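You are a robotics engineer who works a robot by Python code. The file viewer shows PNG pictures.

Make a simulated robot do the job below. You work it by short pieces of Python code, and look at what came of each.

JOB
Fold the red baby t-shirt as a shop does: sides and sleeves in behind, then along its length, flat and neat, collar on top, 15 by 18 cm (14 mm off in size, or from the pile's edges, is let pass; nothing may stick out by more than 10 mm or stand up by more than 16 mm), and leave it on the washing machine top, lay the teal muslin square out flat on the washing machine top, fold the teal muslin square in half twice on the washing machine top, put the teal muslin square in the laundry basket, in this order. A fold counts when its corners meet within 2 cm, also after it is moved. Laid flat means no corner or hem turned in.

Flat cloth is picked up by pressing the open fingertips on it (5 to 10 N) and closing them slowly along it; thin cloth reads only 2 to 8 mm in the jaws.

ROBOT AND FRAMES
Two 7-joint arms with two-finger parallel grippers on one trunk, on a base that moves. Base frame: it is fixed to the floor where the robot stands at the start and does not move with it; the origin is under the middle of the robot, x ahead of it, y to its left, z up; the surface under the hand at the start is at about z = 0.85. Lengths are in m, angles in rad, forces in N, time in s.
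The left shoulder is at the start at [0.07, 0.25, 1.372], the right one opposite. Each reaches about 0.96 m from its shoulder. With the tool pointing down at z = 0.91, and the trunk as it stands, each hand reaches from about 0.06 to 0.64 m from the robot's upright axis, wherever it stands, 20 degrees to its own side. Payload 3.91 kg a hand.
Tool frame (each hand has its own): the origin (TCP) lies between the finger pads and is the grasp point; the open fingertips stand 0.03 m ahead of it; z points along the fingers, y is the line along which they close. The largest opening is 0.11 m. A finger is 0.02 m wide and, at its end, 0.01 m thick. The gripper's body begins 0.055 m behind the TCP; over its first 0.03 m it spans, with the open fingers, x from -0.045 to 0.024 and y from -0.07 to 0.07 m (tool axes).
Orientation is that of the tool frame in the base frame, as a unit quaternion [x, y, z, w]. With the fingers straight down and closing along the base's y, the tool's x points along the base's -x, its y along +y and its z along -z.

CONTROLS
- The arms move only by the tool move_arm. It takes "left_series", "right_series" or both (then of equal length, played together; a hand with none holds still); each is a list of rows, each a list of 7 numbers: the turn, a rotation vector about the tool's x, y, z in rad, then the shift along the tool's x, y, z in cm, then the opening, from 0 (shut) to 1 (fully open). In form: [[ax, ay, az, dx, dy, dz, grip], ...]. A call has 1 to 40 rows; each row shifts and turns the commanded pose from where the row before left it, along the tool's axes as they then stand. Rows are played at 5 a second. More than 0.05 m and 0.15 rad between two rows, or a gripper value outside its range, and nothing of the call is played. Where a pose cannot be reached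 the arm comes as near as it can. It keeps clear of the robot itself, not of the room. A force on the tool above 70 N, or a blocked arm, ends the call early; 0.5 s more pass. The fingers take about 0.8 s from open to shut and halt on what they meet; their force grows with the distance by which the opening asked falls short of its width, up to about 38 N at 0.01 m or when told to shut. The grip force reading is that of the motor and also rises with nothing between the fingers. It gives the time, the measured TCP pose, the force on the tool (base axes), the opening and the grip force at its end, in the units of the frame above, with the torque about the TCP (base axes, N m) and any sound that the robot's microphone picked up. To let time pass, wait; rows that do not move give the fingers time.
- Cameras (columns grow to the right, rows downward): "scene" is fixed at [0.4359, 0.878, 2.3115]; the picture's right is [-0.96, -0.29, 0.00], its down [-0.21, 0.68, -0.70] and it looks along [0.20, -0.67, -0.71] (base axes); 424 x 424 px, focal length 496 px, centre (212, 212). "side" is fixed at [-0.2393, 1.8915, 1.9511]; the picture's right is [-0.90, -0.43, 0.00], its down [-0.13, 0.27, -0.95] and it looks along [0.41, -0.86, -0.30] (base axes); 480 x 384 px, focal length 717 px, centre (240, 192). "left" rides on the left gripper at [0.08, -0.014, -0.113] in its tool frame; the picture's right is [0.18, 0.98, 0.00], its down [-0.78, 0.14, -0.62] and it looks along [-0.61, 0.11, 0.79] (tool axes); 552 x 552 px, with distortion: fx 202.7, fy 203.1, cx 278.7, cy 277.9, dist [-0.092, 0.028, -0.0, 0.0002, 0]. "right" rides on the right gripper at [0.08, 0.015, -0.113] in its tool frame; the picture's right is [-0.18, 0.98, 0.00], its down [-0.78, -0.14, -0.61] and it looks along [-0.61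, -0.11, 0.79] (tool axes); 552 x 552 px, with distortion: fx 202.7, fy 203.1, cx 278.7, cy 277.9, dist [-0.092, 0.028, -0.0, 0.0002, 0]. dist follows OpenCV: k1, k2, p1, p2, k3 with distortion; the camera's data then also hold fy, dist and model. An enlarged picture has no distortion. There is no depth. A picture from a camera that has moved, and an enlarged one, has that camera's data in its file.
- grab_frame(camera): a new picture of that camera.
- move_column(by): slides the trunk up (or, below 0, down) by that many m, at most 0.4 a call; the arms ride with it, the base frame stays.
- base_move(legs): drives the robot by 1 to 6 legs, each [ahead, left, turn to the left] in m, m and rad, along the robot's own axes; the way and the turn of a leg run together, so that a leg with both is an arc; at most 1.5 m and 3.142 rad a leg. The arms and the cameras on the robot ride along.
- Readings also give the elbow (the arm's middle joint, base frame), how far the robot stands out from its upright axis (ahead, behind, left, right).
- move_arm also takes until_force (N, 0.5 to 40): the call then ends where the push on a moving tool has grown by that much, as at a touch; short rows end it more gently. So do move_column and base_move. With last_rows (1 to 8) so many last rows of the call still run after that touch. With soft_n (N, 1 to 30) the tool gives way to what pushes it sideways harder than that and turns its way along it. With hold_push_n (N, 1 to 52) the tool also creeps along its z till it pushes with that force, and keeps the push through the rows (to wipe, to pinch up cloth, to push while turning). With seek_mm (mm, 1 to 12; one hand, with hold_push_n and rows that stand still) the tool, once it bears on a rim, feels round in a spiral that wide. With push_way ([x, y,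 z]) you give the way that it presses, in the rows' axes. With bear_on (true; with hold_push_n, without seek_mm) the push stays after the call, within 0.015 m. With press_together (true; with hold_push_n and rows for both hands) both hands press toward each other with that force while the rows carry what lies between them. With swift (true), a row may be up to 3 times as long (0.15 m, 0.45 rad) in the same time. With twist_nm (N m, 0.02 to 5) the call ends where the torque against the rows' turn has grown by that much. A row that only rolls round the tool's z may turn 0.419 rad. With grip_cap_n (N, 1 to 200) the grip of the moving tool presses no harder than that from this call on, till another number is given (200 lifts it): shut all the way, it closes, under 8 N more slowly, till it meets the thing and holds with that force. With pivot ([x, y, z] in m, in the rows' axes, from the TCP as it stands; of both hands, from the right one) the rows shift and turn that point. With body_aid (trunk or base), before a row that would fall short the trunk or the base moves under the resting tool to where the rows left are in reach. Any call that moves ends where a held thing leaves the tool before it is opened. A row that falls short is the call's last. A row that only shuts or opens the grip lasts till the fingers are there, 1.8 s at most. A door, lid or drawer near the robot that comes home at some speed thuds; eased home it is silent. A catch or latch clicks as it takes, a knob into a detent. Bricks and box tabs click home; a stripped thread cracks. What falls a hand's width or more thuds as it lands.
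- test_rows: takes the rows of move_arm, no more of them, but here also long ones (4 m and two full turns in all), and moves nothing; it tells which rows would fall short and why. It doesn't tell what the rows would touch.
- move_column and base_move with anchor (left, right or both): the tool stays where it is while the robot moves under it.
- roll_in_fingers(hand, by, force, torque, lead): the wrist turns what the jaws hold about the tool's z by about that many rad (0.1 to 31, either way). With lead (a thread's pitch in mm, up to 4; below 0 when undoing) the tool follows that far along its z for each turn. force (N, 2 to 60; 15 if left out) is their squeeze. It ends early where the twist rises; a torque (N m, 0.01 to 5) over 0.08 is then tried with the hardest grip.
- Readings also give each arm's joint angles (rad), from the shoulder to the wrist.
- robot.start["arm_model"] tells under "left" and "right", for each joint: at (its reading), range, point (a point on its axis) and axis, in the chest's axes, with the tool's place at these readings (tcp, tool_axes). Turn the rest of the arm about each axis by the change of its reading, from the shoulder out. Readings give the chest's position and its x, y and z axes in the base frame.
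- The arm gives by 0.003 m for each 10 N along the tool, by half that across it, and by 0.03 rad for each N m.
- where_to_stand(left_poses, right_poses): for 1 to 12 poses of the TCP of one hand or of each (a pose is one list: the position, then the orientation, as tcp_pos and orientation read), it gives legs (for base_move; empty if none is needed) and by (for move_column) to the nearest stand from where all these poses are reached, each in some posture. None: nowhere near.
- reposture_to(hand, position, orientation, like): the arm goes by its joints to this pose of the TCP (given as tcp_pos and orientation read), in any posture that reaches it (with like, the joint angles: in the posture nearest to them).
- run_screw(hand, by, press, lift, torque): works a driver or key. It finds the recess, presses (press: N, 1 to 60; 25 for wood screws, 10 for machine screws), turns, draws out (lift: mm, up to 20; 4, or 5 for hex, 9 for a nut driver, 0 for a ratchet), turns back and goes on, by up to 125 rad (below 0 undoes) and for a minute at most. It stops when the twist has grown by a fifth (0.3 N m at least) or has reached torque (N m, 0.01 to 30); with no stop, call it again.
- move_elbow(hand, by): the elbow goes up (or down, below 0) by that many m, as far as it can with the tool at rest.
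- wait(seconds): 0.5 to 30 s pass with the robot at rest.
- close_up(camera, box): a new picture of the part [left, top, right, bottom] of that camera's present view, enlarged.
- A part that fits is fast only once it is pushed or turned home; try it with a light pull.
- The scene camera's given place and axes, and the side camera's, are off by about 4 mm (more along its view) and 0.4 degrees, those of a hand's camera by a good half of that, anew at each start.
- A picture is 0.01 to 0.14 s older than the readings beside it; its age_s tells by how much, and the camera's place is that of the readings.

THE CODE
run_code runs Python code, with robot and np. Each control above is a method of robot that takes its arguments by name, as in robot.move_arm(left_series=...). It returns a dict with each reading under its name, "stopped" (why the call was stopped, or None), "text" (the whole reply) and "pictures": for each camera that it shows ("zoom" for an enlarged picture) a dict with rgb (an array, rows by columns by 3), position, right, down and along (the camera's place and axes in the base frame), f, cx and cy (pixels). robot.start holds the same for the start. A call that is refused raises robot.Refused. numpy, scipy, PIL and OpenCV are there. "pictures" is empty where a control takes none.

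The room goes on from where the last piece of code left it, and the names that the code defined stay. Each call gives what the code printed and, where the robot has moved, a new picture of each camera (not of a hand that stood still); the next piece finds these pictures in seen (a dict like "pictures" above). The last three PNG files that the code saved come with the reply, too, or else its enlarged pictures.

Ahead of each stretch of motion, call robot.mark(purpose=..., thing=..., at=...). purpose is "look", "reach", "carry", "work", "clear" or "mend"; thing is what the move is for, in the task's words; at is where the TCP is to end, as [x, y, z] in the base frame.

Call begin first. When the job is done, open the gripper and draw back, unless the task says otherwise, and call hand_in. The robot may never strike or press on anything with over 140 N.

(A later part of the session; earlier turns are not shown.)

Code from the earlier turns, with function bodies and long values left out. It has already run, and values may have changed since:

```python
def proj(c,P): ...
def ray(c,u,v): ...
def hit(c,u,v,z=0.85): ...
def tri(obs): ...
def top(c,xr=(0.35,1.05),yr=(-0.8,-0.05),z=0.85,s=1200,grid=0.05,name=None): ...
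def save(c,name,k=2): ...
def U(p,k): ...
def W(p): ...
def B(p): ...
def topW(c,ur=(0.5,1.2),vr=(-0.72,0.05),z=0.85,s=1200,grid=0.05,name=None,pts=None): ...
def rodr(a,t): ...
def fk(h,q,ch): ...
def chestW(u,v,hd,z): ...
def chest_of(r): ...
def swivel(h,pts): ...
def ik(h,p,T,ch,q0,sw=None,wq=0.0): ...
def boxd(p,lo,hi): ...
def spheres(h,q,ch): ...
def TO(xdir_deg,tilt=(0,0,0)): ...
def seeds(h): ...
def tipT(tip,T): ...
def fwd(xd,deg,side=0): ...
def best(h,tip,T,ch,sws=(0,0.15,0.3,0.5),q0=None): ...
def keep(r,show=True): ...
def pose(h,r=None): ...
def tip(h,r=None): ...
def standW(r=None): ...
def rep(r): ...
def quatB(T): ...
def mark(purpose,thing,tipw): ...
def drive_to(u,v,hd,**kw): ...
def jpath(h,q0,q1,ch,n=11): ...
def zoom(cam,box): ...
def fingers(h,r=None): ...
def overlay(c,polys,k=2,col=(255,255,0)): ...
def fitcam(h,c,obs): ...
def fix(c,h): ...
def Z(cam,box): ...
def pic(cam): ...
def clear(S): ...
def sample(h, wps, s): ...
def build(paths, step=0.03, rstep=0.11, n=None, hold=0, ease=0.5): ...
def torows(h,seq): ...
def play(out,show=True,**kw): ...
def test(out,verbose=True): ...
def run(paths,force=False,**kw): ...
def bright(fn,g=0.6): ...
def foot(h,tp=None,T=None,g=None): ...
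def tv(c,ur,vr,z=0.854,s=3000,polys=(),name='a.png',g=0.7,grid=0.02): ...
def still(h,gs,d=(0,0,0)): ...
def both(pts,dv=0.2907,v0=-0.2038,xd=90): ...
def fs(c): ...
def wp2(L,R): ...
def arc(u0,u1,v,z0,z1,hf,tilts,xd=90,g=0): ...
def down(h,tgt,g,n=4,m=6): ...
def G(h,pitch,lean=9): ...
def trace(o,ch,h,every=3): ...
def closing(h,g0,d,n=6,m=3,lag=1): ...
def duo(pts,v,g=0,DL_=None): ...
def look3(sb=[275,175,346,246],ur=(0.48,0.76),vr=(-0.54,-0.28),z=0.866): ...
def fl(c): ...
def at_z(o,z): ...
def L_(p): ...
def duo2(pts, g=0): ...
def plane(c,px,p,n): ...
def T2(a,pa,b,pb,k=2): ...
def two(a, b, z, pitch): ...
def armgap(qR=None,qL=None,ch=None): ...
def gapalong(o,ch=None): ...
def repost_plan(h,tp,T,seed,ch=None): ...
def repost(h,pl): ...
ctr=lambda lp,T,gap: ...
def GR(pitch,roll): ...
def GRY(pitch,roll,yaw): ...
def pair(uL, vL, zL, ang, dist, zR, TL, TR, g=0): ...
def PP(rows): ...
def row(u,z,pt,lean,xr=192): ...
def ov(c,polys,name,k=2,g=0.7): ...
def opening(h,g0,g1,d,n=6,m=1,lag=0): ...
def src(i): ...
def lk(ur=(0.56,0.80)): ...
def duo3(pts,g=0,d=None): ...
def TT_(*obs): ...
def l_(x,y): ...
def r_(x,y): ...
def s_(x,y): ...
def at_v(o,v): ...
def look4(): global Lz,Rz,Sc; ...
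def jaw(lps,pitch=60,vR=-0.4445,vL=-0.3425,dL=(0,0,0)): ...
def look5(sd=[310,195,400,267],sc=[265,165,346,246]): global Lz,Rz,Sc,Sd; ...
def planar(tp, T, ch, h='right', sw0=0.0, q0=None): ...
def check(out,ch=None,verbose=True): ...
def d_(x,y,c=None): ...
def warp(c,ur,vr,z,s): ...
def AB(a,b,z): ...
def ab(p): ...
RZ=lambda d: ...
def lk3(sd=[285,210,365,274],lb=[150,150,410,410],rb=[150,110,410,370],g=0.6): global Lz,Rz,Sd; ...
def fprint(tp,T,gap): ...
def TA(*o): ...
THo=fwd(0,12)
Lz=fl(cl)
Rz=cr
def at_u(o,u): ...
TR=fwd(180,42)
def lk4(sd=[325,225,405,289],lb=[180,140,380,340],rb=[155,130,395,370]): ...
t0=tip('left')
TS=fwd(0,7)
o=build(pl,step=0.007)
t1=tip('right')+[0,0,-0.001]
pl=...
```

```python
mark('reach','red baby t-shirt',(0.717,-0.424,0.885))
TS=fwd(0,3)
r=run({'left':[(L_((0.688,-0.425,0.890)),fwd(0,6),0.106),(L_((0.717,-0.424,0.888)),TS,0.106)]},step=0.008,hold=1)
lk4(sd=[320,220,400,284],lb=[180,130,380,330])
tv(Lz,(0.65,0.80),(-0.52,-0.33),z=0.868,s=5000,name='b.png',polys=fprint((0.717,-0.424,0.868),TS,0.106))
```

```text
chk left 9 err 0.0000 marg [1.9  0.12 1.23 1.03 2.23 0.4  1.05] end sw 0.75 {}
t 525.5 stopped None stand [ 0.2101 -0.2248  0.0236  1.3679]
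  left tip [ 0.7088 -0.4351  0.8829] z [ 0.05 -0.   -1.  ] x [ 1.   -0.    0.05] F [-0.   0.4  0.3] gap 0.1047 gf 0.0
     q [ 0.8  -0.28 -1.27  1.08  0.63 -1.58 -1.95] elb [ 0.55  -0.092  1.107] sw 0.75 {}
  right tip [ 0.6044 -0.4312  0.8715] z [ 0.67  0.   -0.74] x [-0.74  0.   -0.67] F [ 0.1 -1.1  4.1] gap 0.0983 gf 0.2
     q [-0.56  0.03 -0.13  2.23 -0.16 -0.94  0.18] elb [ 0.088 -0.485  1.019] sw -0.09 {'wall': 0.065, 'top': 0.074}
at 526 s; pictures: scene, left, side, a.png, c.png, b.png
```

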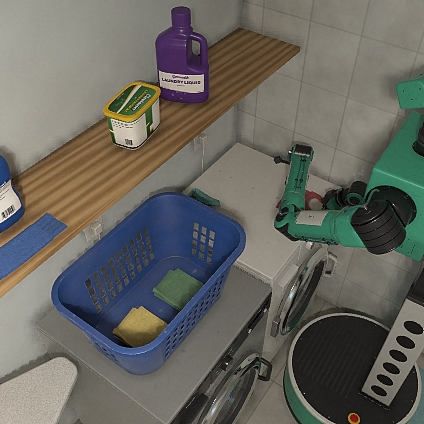

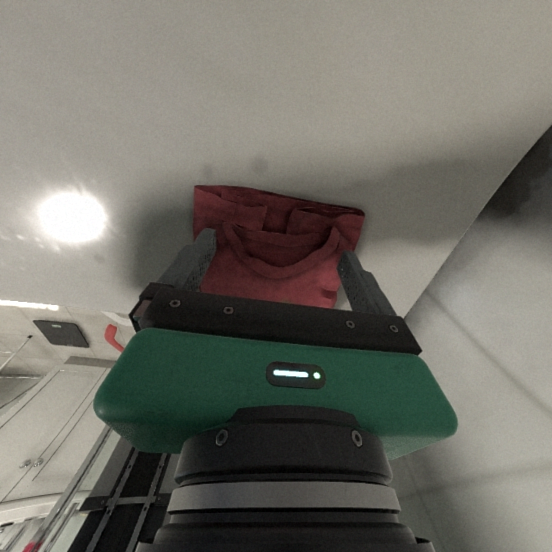

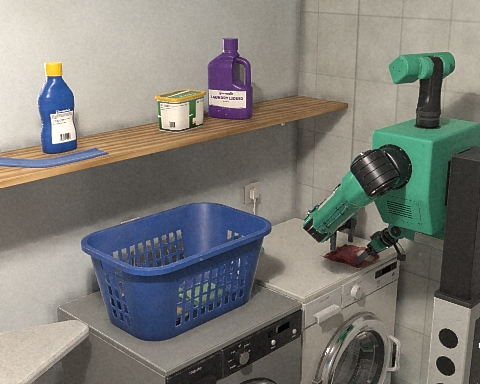

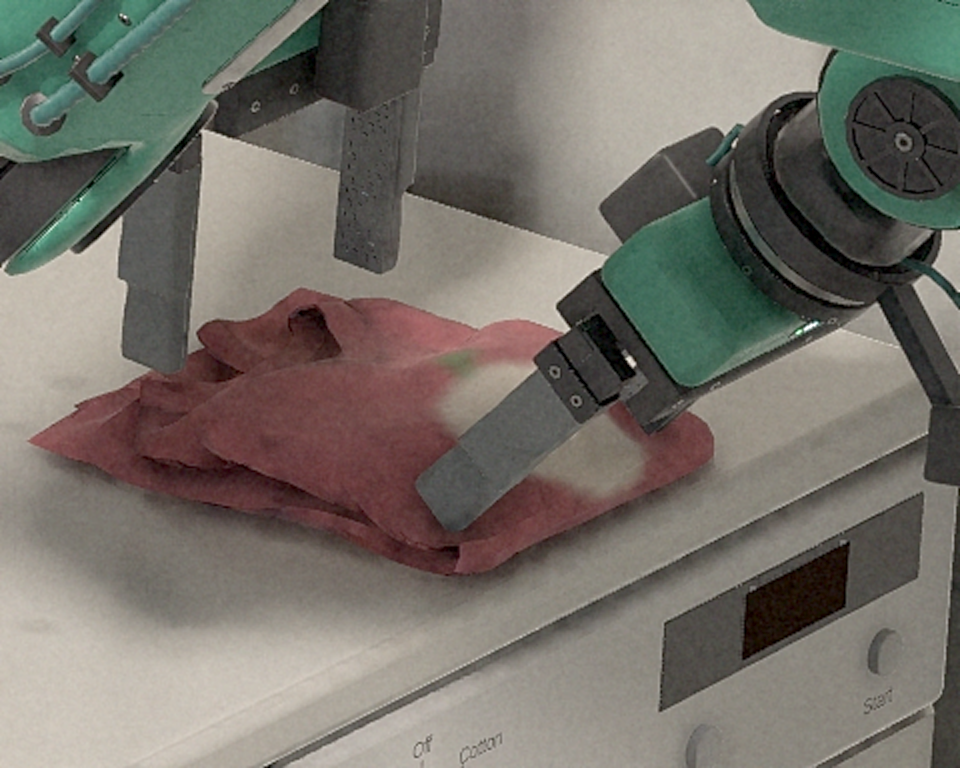

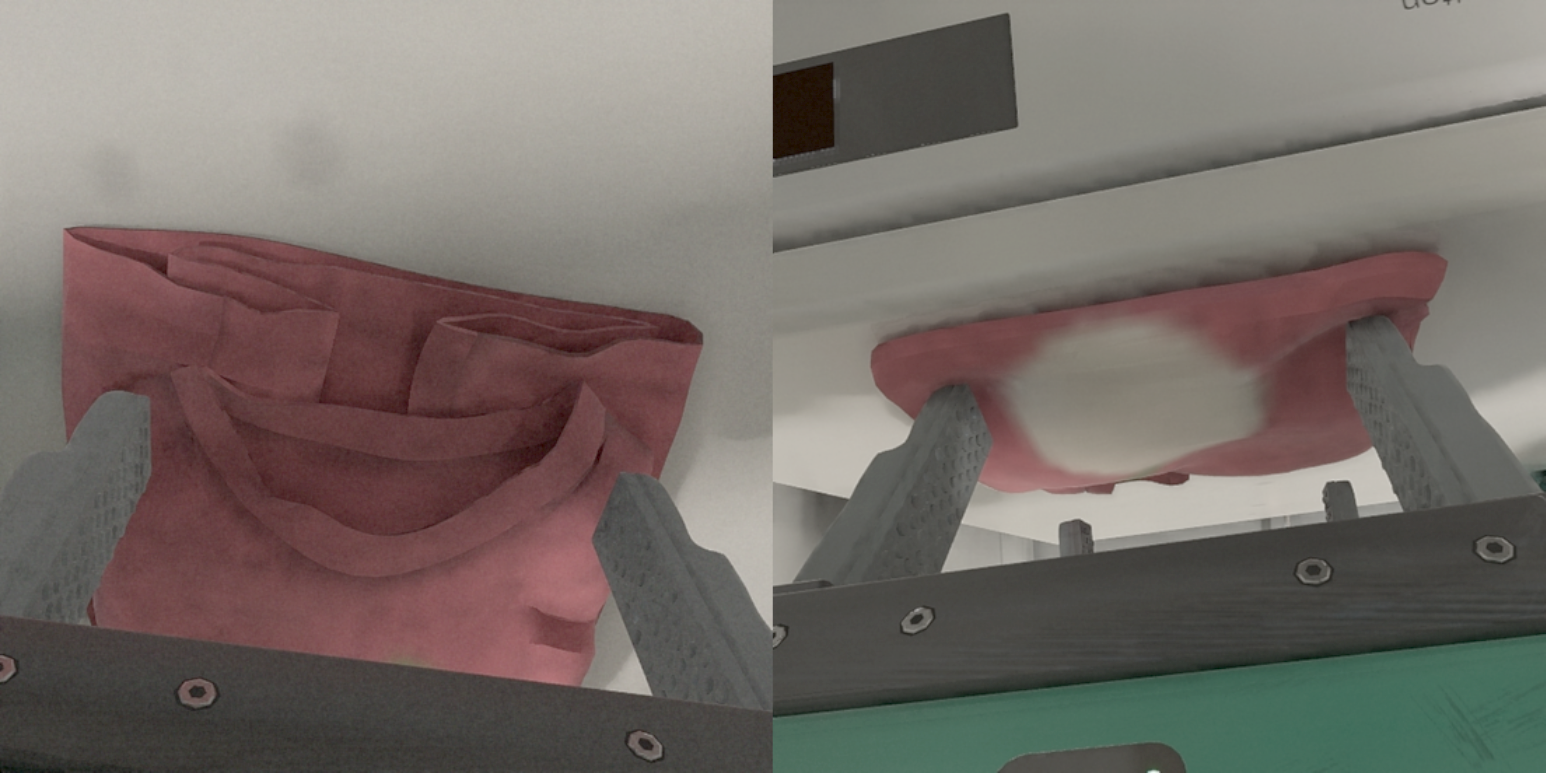

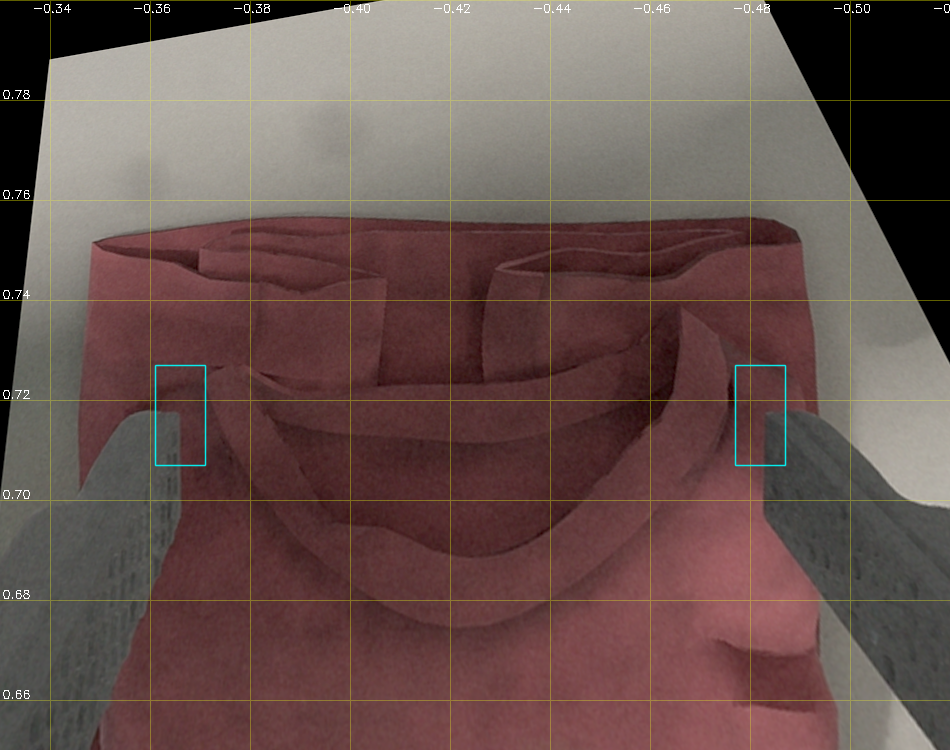

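```python
mark('work','red baby t-shirt',(0.731,-0.424,0.8655))
r=run({'left':[(L_((0.715,-0.424,0.872)),TS,0.106),(L_((0.717,-0.424,0.866)),TS,0.106),(L_((0.731,-0.424,0.8655)),TS,0.106)]},step=0.004,hold=2)
lk4(sd=[320,220,400,284],lb=[180,150,380,350])
tv(Lz,(0.65,0.80),(-0.52,-0.33),z=0.866,s=5000,name='b.png')
```

```text
chk left 13 err 0.0000 marg [1.93 0.09 1.28 0.92 2.23 0.44 1.01] end sw 0.76 {}
t 528.2 stopped None stand [ 0.2101 -0.2248  0.0236  1.3678]
  left tip [ 0.7232 -0.4343  0.8608] z [ 0.06  0.   -1.  ] x [1.   0.   0.06] F [-0.3  0.3  0.6] gap 0.1047 gf 0.0
     q [ 0.83 -0.29 -1.32  0.98  0.67 -1.5  -1.96] elb [ 0.555 -0.099  1.116] sw 0.82 {}
  right tip [ 0.6044 -0.4312  0.8715] z [ 0.67  0.   -0.74] x [-0.74  0.   -0.67] F [ 0.2 -1.3  4.1] gap 0.0983 gf 0.0
     q [-0.56  0.03 -0.13  2.23 -0.16 -0.94  0.18] elb [ 0.089 -0.485  1.018] sw -0.09 {'wall': 0.065, 'top': 0.074}
at 528 s; pictures: scene, left, side, a.png, c.png, b.png
```

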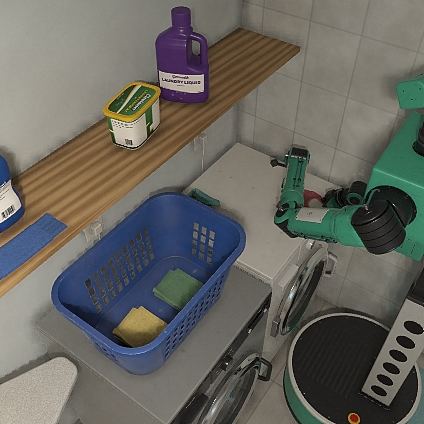

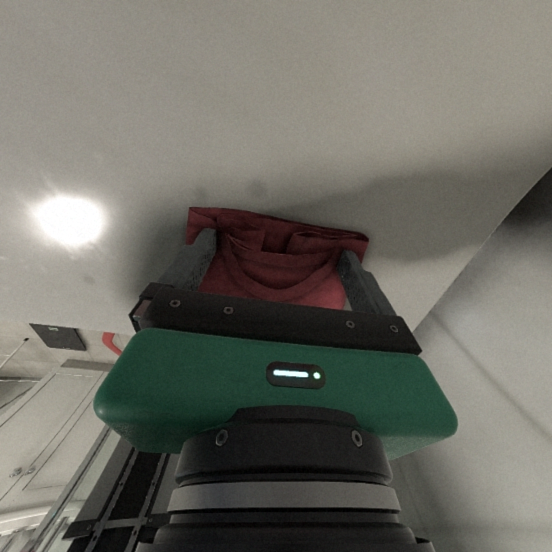

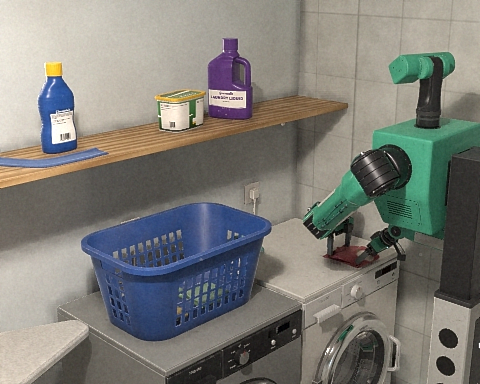

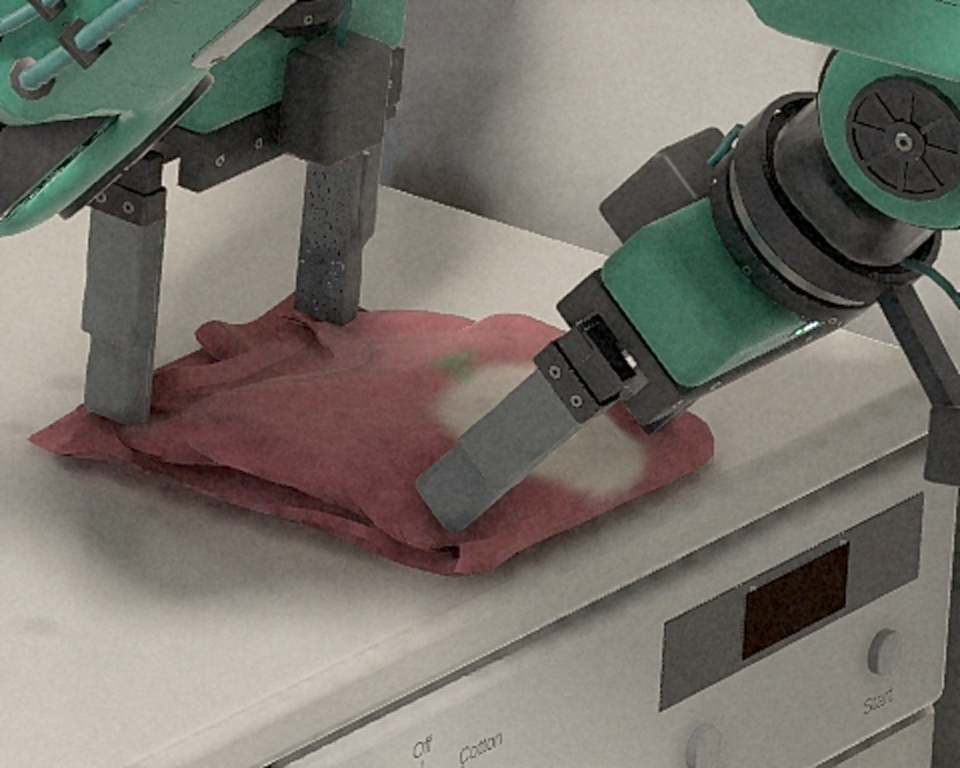

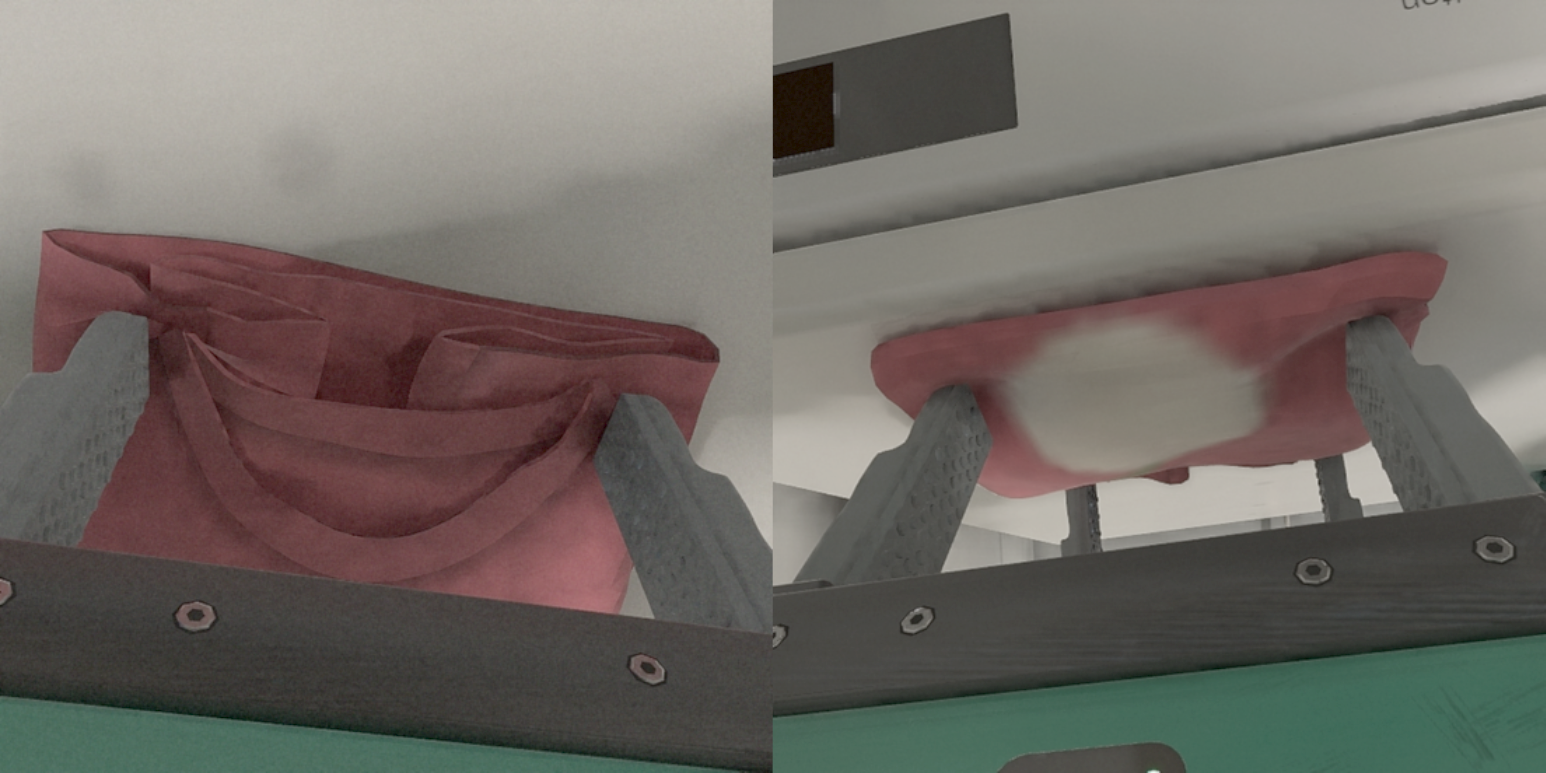

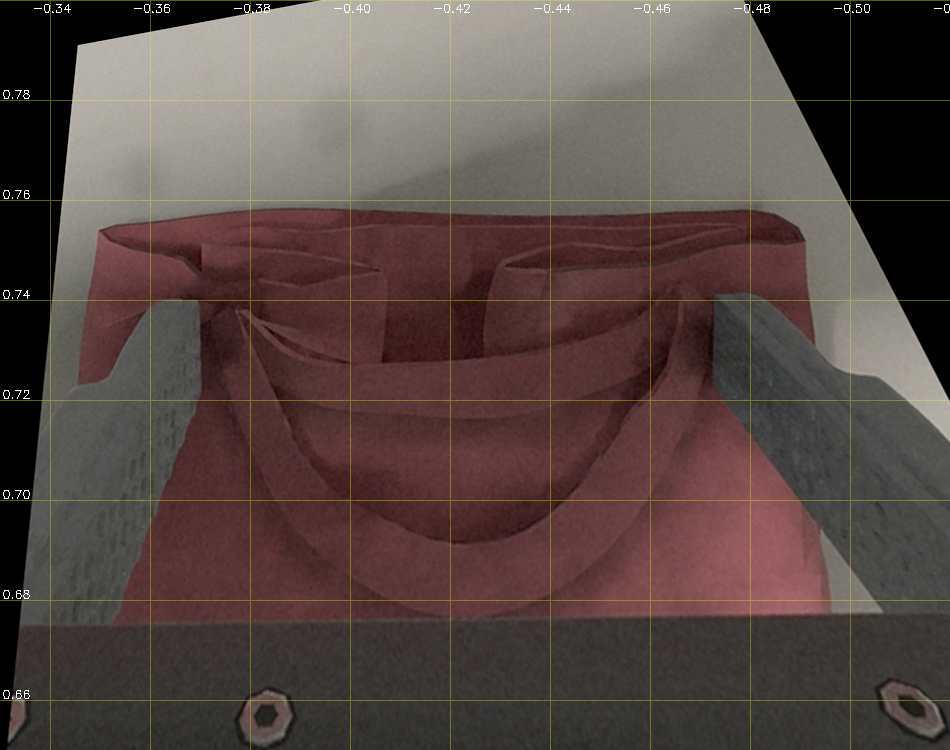

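```python
mark('work','red baby t-shirt',(0.730,-0.425,0.8645))
r=run({'left':[(L_((0.731,-0.424,0.880)),TS,0.106),(L_((0.713,-0.425,0.880)),TS,0.106),(L_((0.714,-0.425,0.866)),TS,0.106),(L_((0.719,-0.425,0.8643)),TS,0.106),(L_((0.730,-0.425,0.8640)),TS,0.106)]},step=0.005,hold=2)
lk4(sd=[320,220,400,284],lb=[180,150,380,350])
tv(Lz,(0.65,0.80),(-0.52,-0.33),z=0.866,s=5000,name='b.png')
```

```text
chk left 18 err 0.0000 marg [1.96 0.1  1.24 0.92 2.18 0.46 1.03] end sw 0.81 {}
t 531.9 stopped None stand [ 0.2101 -0.2248  0.0236  1.3678]
  left tip [ 0.7216 -0.4363  0.8592] z [ 0.05 -0.   -1.  ] x [ 1.   -0.01  0.05] F [-0.4  0.4  1. ] gap 0.1047 gf 0.1
     q [ 0.82 -0.3  -1.32  0.97  0.68 -1.5  -1.97] elb [ 0.555 -0.1    1.116] sw 0.81 {}
  right tip [ 0.6044 -0.4312  0.8715] z [ 0.67  0.   -0.74] x [-0.74  0.   -0.67] F [ 0.2 -1.3  4.1] gap 0.0983 gf 0.0
     q [-0.56  0.03 -0.13  2.23 -0.16 -0.94  0.18] elb [ 0.09  -0.484  1.018] sw -0.09 {'wall': 0.065, 'top': 0.074}
at 532 s; pictures: scene, side, a.png, c.png, b.png
```

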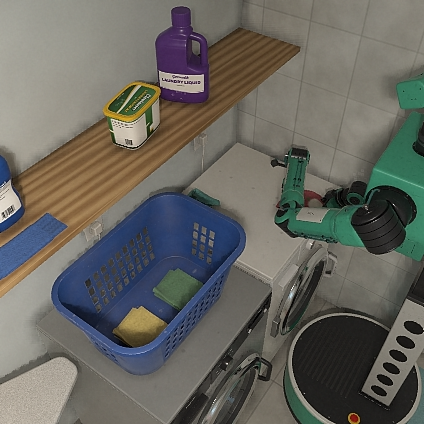

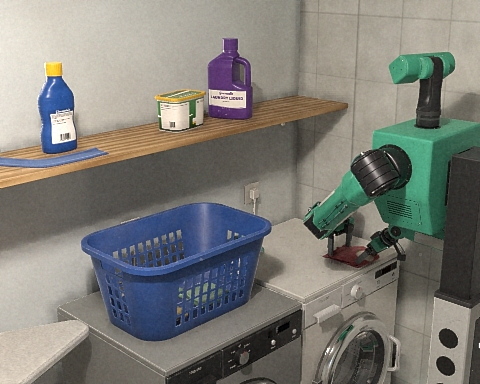

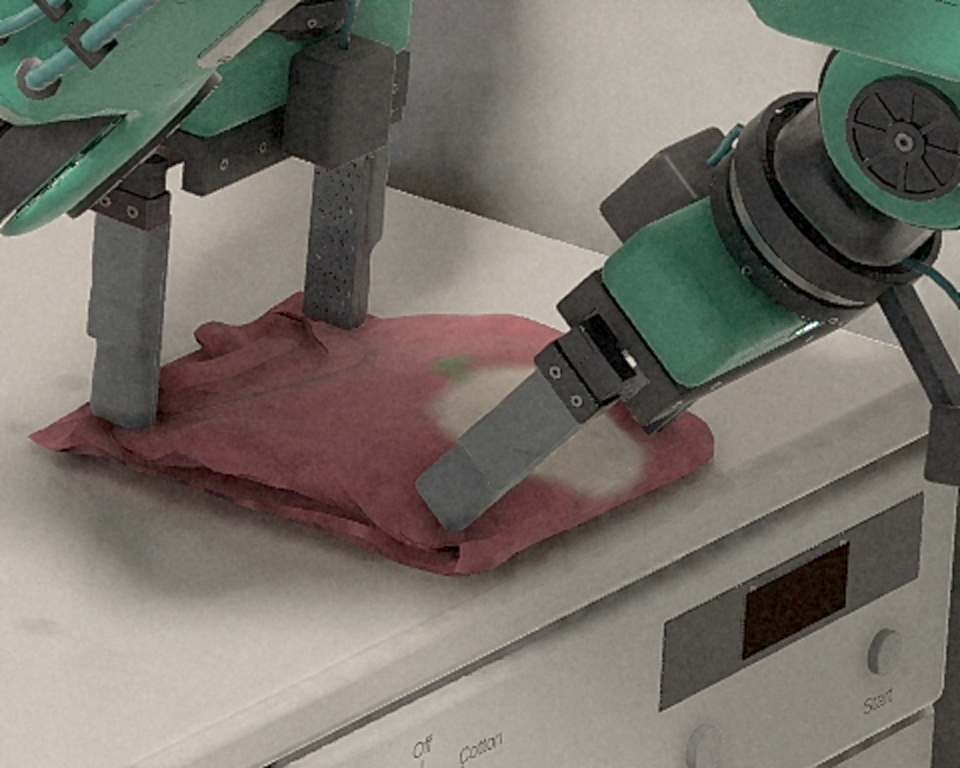

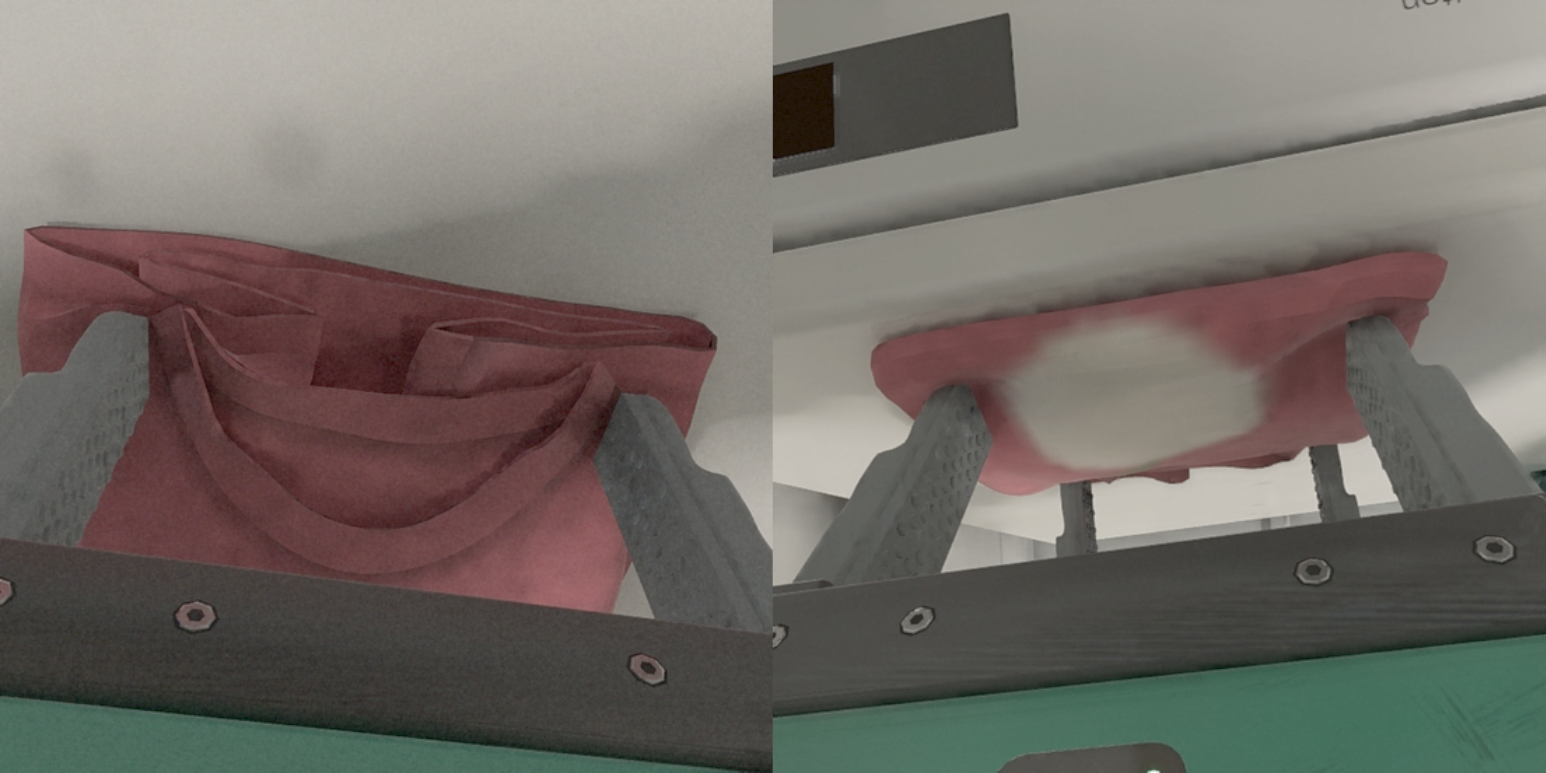

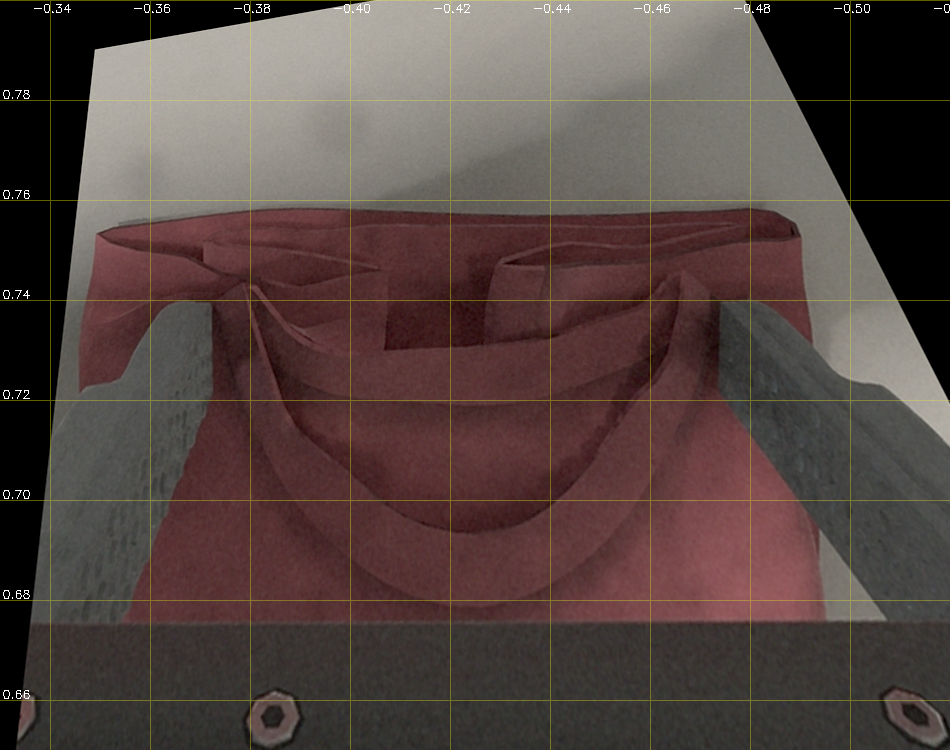

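```python
mark('clear','red baby t-shirt',(0.59,-0.43,0.93))
r=run({'right':[((0.602,-0.431,0.895),TR,0.098),((0.595,-0.431,0.935),fwd(180,36),0.098)],'left':[(L_((0.7305,-0.425,0.8630)),TS,0.106)]*2},step=0.012,hold=2)
lk4(sd=[320,220,400,284],lb=[180,150,380,350],rb=[175,150,375,350])
```

```text
chk right 9 err 0.0000 marg [0.6  0.42 2.43 0.11 2.71 0.71 2.83] end sw -0.08 {'wall': 0.064}
 chk left 9 err 0.0000 marg [1.98 0.1  1.25 0.91 2.18 0.52 1.02] end sw 0.81 {}
t 533.9 stopped None stand [ 0.2101 -0.2248  0.0236  1.3678]
  left tip [ 0.7231 -0.436   0.8581] z [ 0.06 -0.   -1.  ] x [1.   0.   0.06] F [-0.6  0.6  1.3] gap 0.1047 gf 0.0
     q [ 0.82 -0.3  -1.32  0.98  0.67 -1.49 -1.96] elb [ 0.554 -0.099  1.115] sw 0.81 {'top': 0.079}
  right tip [ 0.5947 -0.4307  0.9335] z [ 0.59 -0.   -0.81] x [-0.81 -0.   -0.59] F [-0.1 -1.1 -0.7] gap 0.0983 gf 0.1
     q [-0.49  0.01 -0.14  2.41 -0.15 -1.29  0.13] elb [ 0.112 -0.478  1.007] sw -0.10 {'wall': 0.072}
at 534 s; pictures: scene, right, side, a.png, c.png
```

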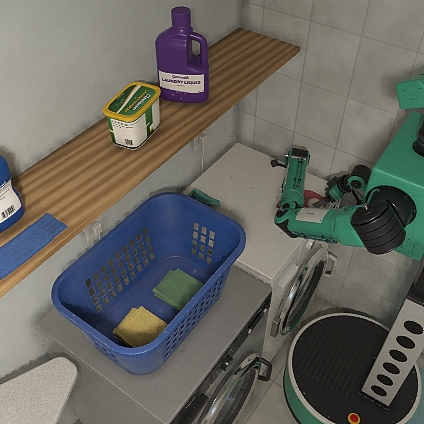

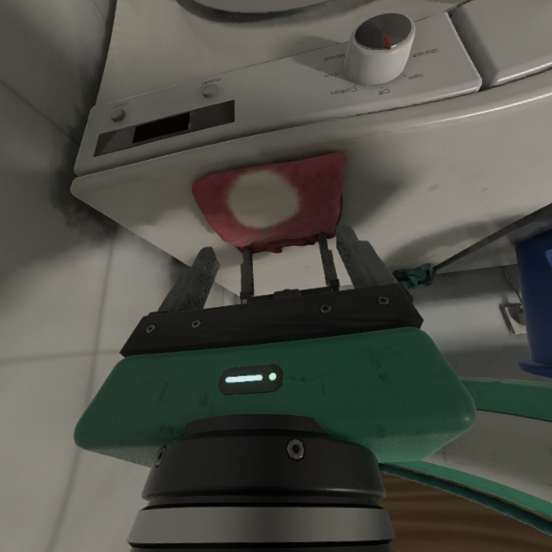

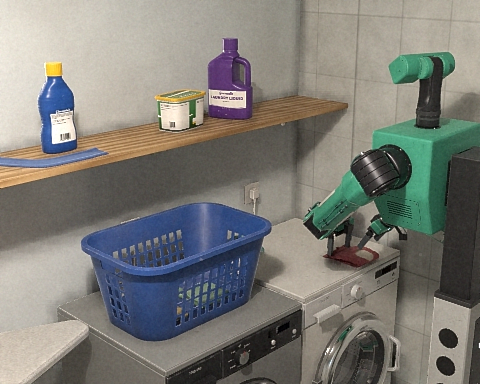

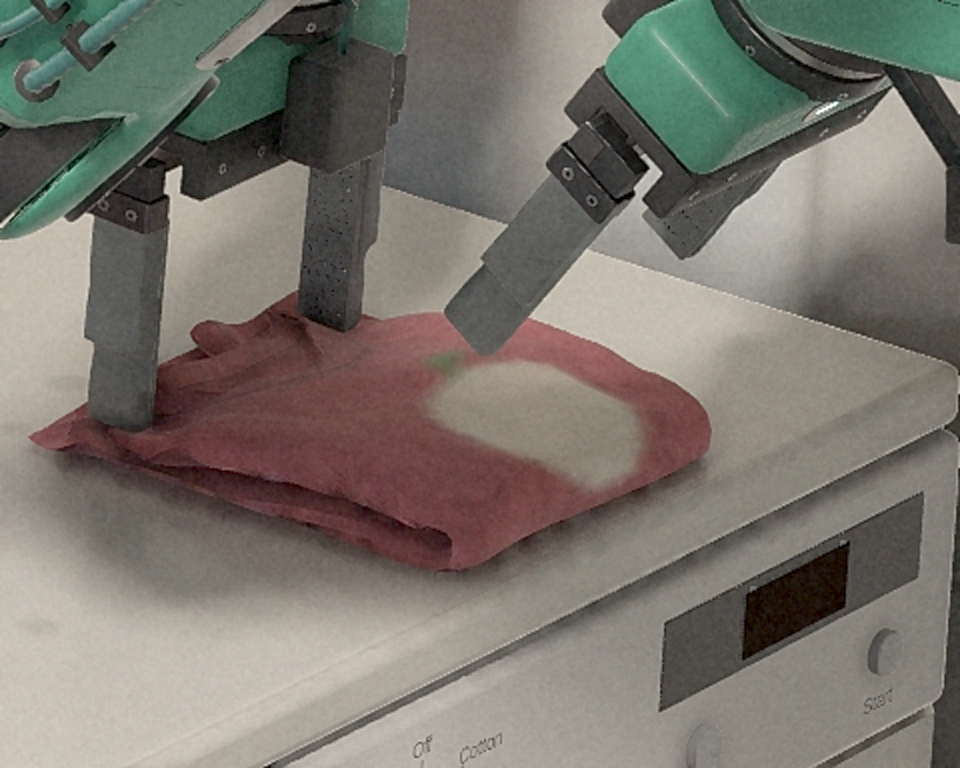

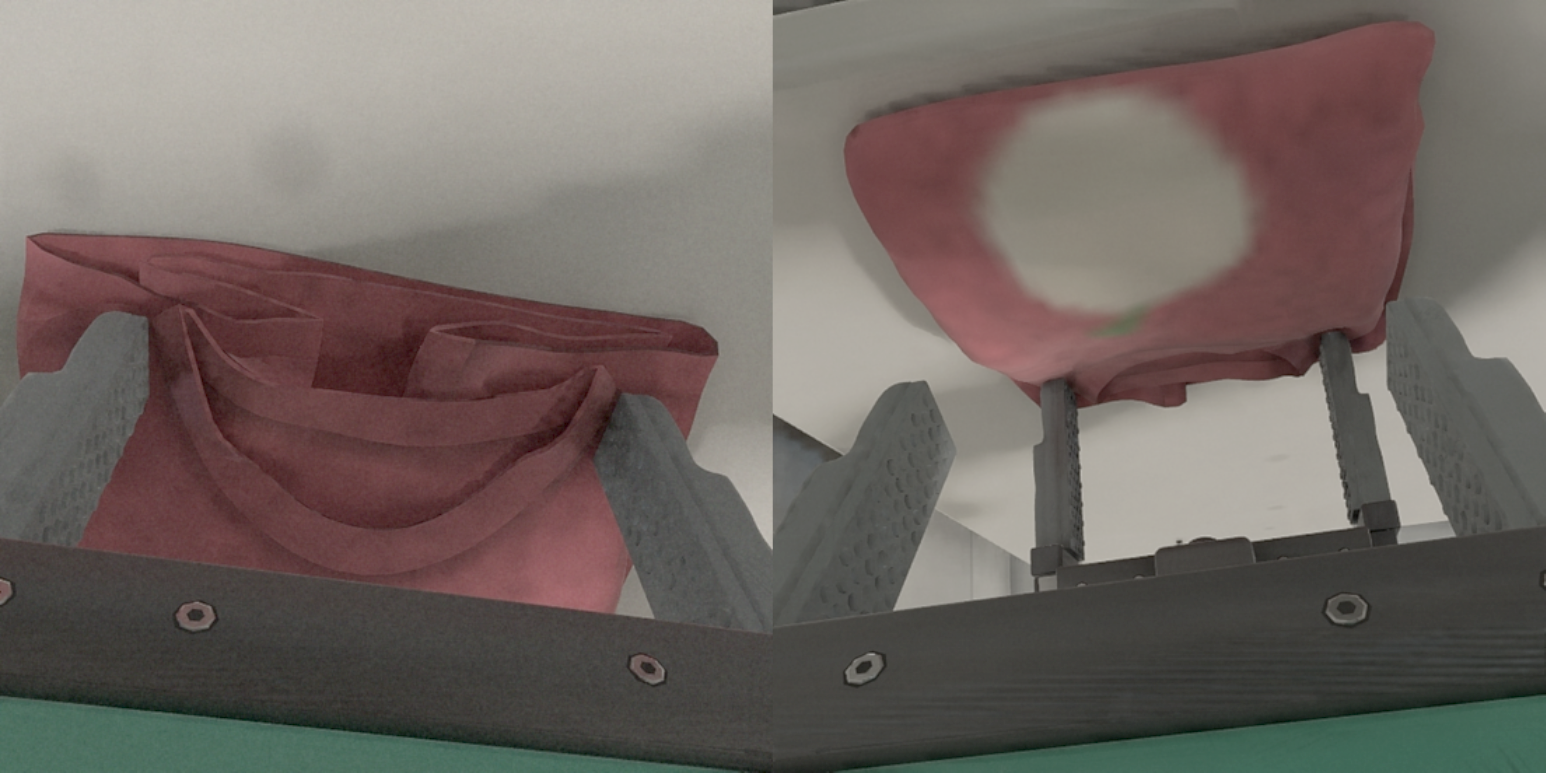

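```python
print('L fold',TT_(r_(1432,35),d_(470,562)))
print('R fold',TT_(r_(846,148),d_(711,436)))
print('L hem',TT_(l_(27,236),d_(29,438)))
print('R hem',TT_(l_(717,352),d_(296,292)))
print('leaf',TT_(r_(1122,323),d_(447,363)))
print('apple bottom',TT_(r_(1115,90),d_(622,482)))
print('flap tip',TT_(l_(432,327),d_(196,330)),TT_(r_(1183,405),d_(196,330)))
for px in [(29,438),(70,447),(440,570),(452,545),(470,565)]: print(px,at_v(d_(*px),-0.355))
for px in [(296,292),(430,313),(520,320),(580,338),(640,368),(690,395),(711,436)]: print(px,at_v(d_(*px),-0.49))
c2=zoom('scene',[290,170,350,230]);save(c2,'b.png',2);Sc=fs(c2)
tv(Rz,(0.56,0.76),(-0.52,-0.33),z=0.866,s=4000,name='a.png')
```

```text
L fold (array([ 0.5823, -0.3617,  0.8617]), array([4.2, 4.2]))
R fold (array([ 0.5855, -0.5011,  0.86  ]), array([2.3, 2.3]))
L hem (array([ 0.7474, -0.3471,  0.8557]), array([2.8, 2.8]))
R hem (array([ 0.7506, -0.4953,  0.8618]), array([3.6, 3.6]))
leaf (array([ 0.6517, -0.4472,  0.8821]), array([1.5, 1.5]))
apple bottom (array([ 0.5736, -0.4319,  0.8694]), array([3.4, 3.4]))
flap tip (array([ 0.7465, -0.4321,  0.8679]), array([4.4, 4.4])) (array([ 0.7473, -0.4393,  0.87  ]), array([2.7, 2.7]))
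(29, 438) [ 0.75   -0.355   0.8526]
(70, 447) [ 0.733  -0.355   0.8544]
(440, 570) [ 0.5857 -0.355   0.8562]
(452, 545) [ 0.5817 -0.355   0.866 ]
(470, 565) [ 0.5745 -0.355   0.8613]
(296, 292) [ 0.7433 -0.49    0.8675]
(430, 313) [ 0.6885 -0.49    0.8754]
(520, 320) [ 0.6527 -0.49    0.8831]
(580, 338) [ 0.6289 -0.49    0.8835]
(640, 368) [ 0.605  -0.49    0.8798]
(690, 395) [ 0.5853 -0.49    0.876 ]
(711, 436) [ 0.5764 -0.49    0.8642]
at 534 s; pictures: b.png, a.png
```

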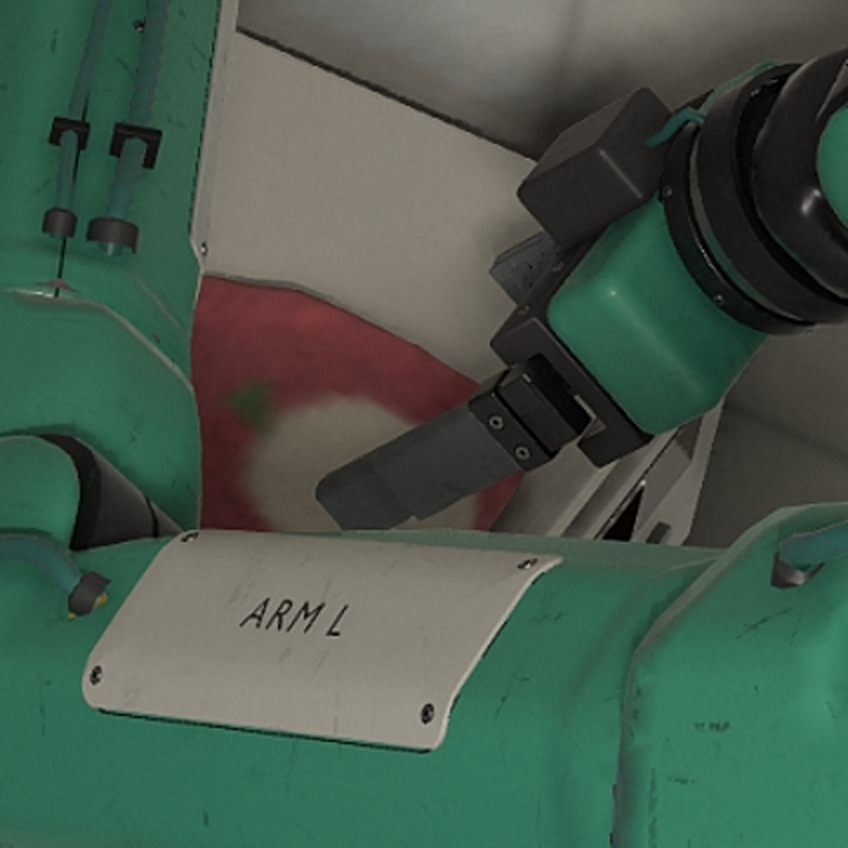

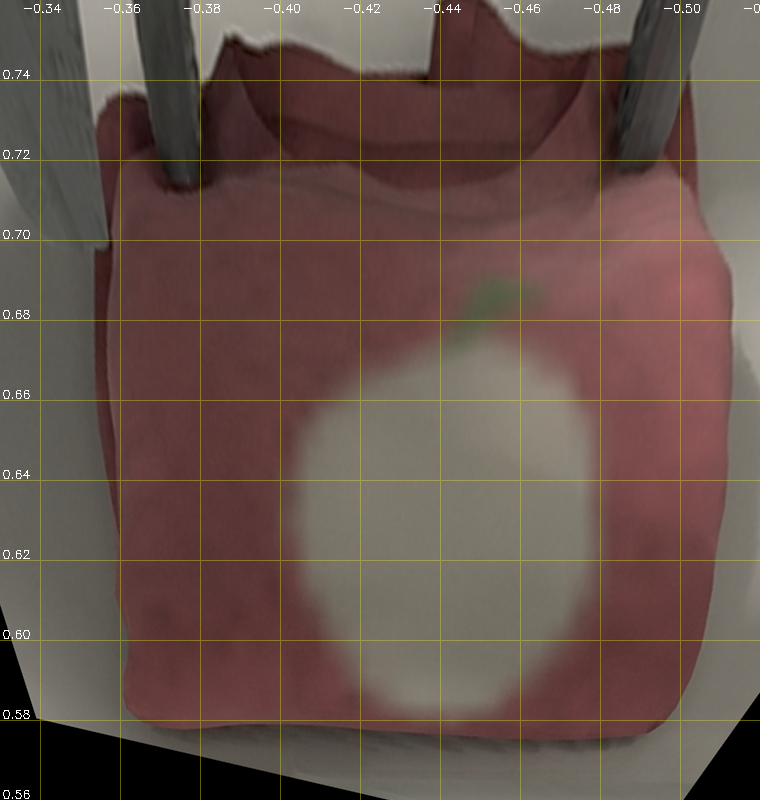

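```python
mark('clear','red baby t-shirt',(0.675,-0.425,0.975))
r=run({'left':[(L_((0.730,-0.425,0.89)),TS,0.106),(L_((0.675,-0.425,0.975)),fwd(0,16),0.108)],'right':[((0.585,-0.431,0.936),fwd(180,38),0.10),((0.560,-0.431,0.94),fwd(180,42),0.108)]},step=0.02,hold=1)
lk4(sd=[322,228,394,286],lb=[185,160,375,350],rb=[175,140,375,340])
tv(Lz,(0.56,0.78),(-0.52,-0.33),z=0.864,s=4000,name='b.png')
```

```text
chk left 9 err 0.0000 marg [1.99 0.1  1.18 0.95 2.17 0.26 1.04] end sw 0.85 {}
 chk right 9 err 0.0000 marg [0.48 0.42 2.41 0.06 2.68 0.74 2.84] end sw -0.16 {'wall': 0.065}
t 536.1 stopped None stand [ 0.2101 -0.2248  0.0236  1.3678]
  left tip [ 0.6679 -0.4361  0.9696] z [ 0.27 -0.   -0.96] x [0.96 0.   0.27] F [-0.1  0.1  0.6] gap 0.1076 gf 0.1
     q [ 0.86 -0.22 -1.39  1.46  0.54 -1.76 -1.69] elb [ 0.568 -0.072  1.118] sw 0.85 {'basket': 0.074}
  right tip [ 0.5607 -0.4311  0.9394] z [ 0.67 -0.   -0.74] x [-0.74  0.   -0.67] F [ 0.4 -1.5 -0.8] gap 0.1073 gf 0.1
     q [-0.67  0.02 -0.15  2.46 -0.19 -1.06  0.16] elb [ 0.05  -0.484  1.043] sw -0.17 {'wall': 0.066}
at 536 s; pictures: scene, right, left, side, a.png, c.png, b.png
```

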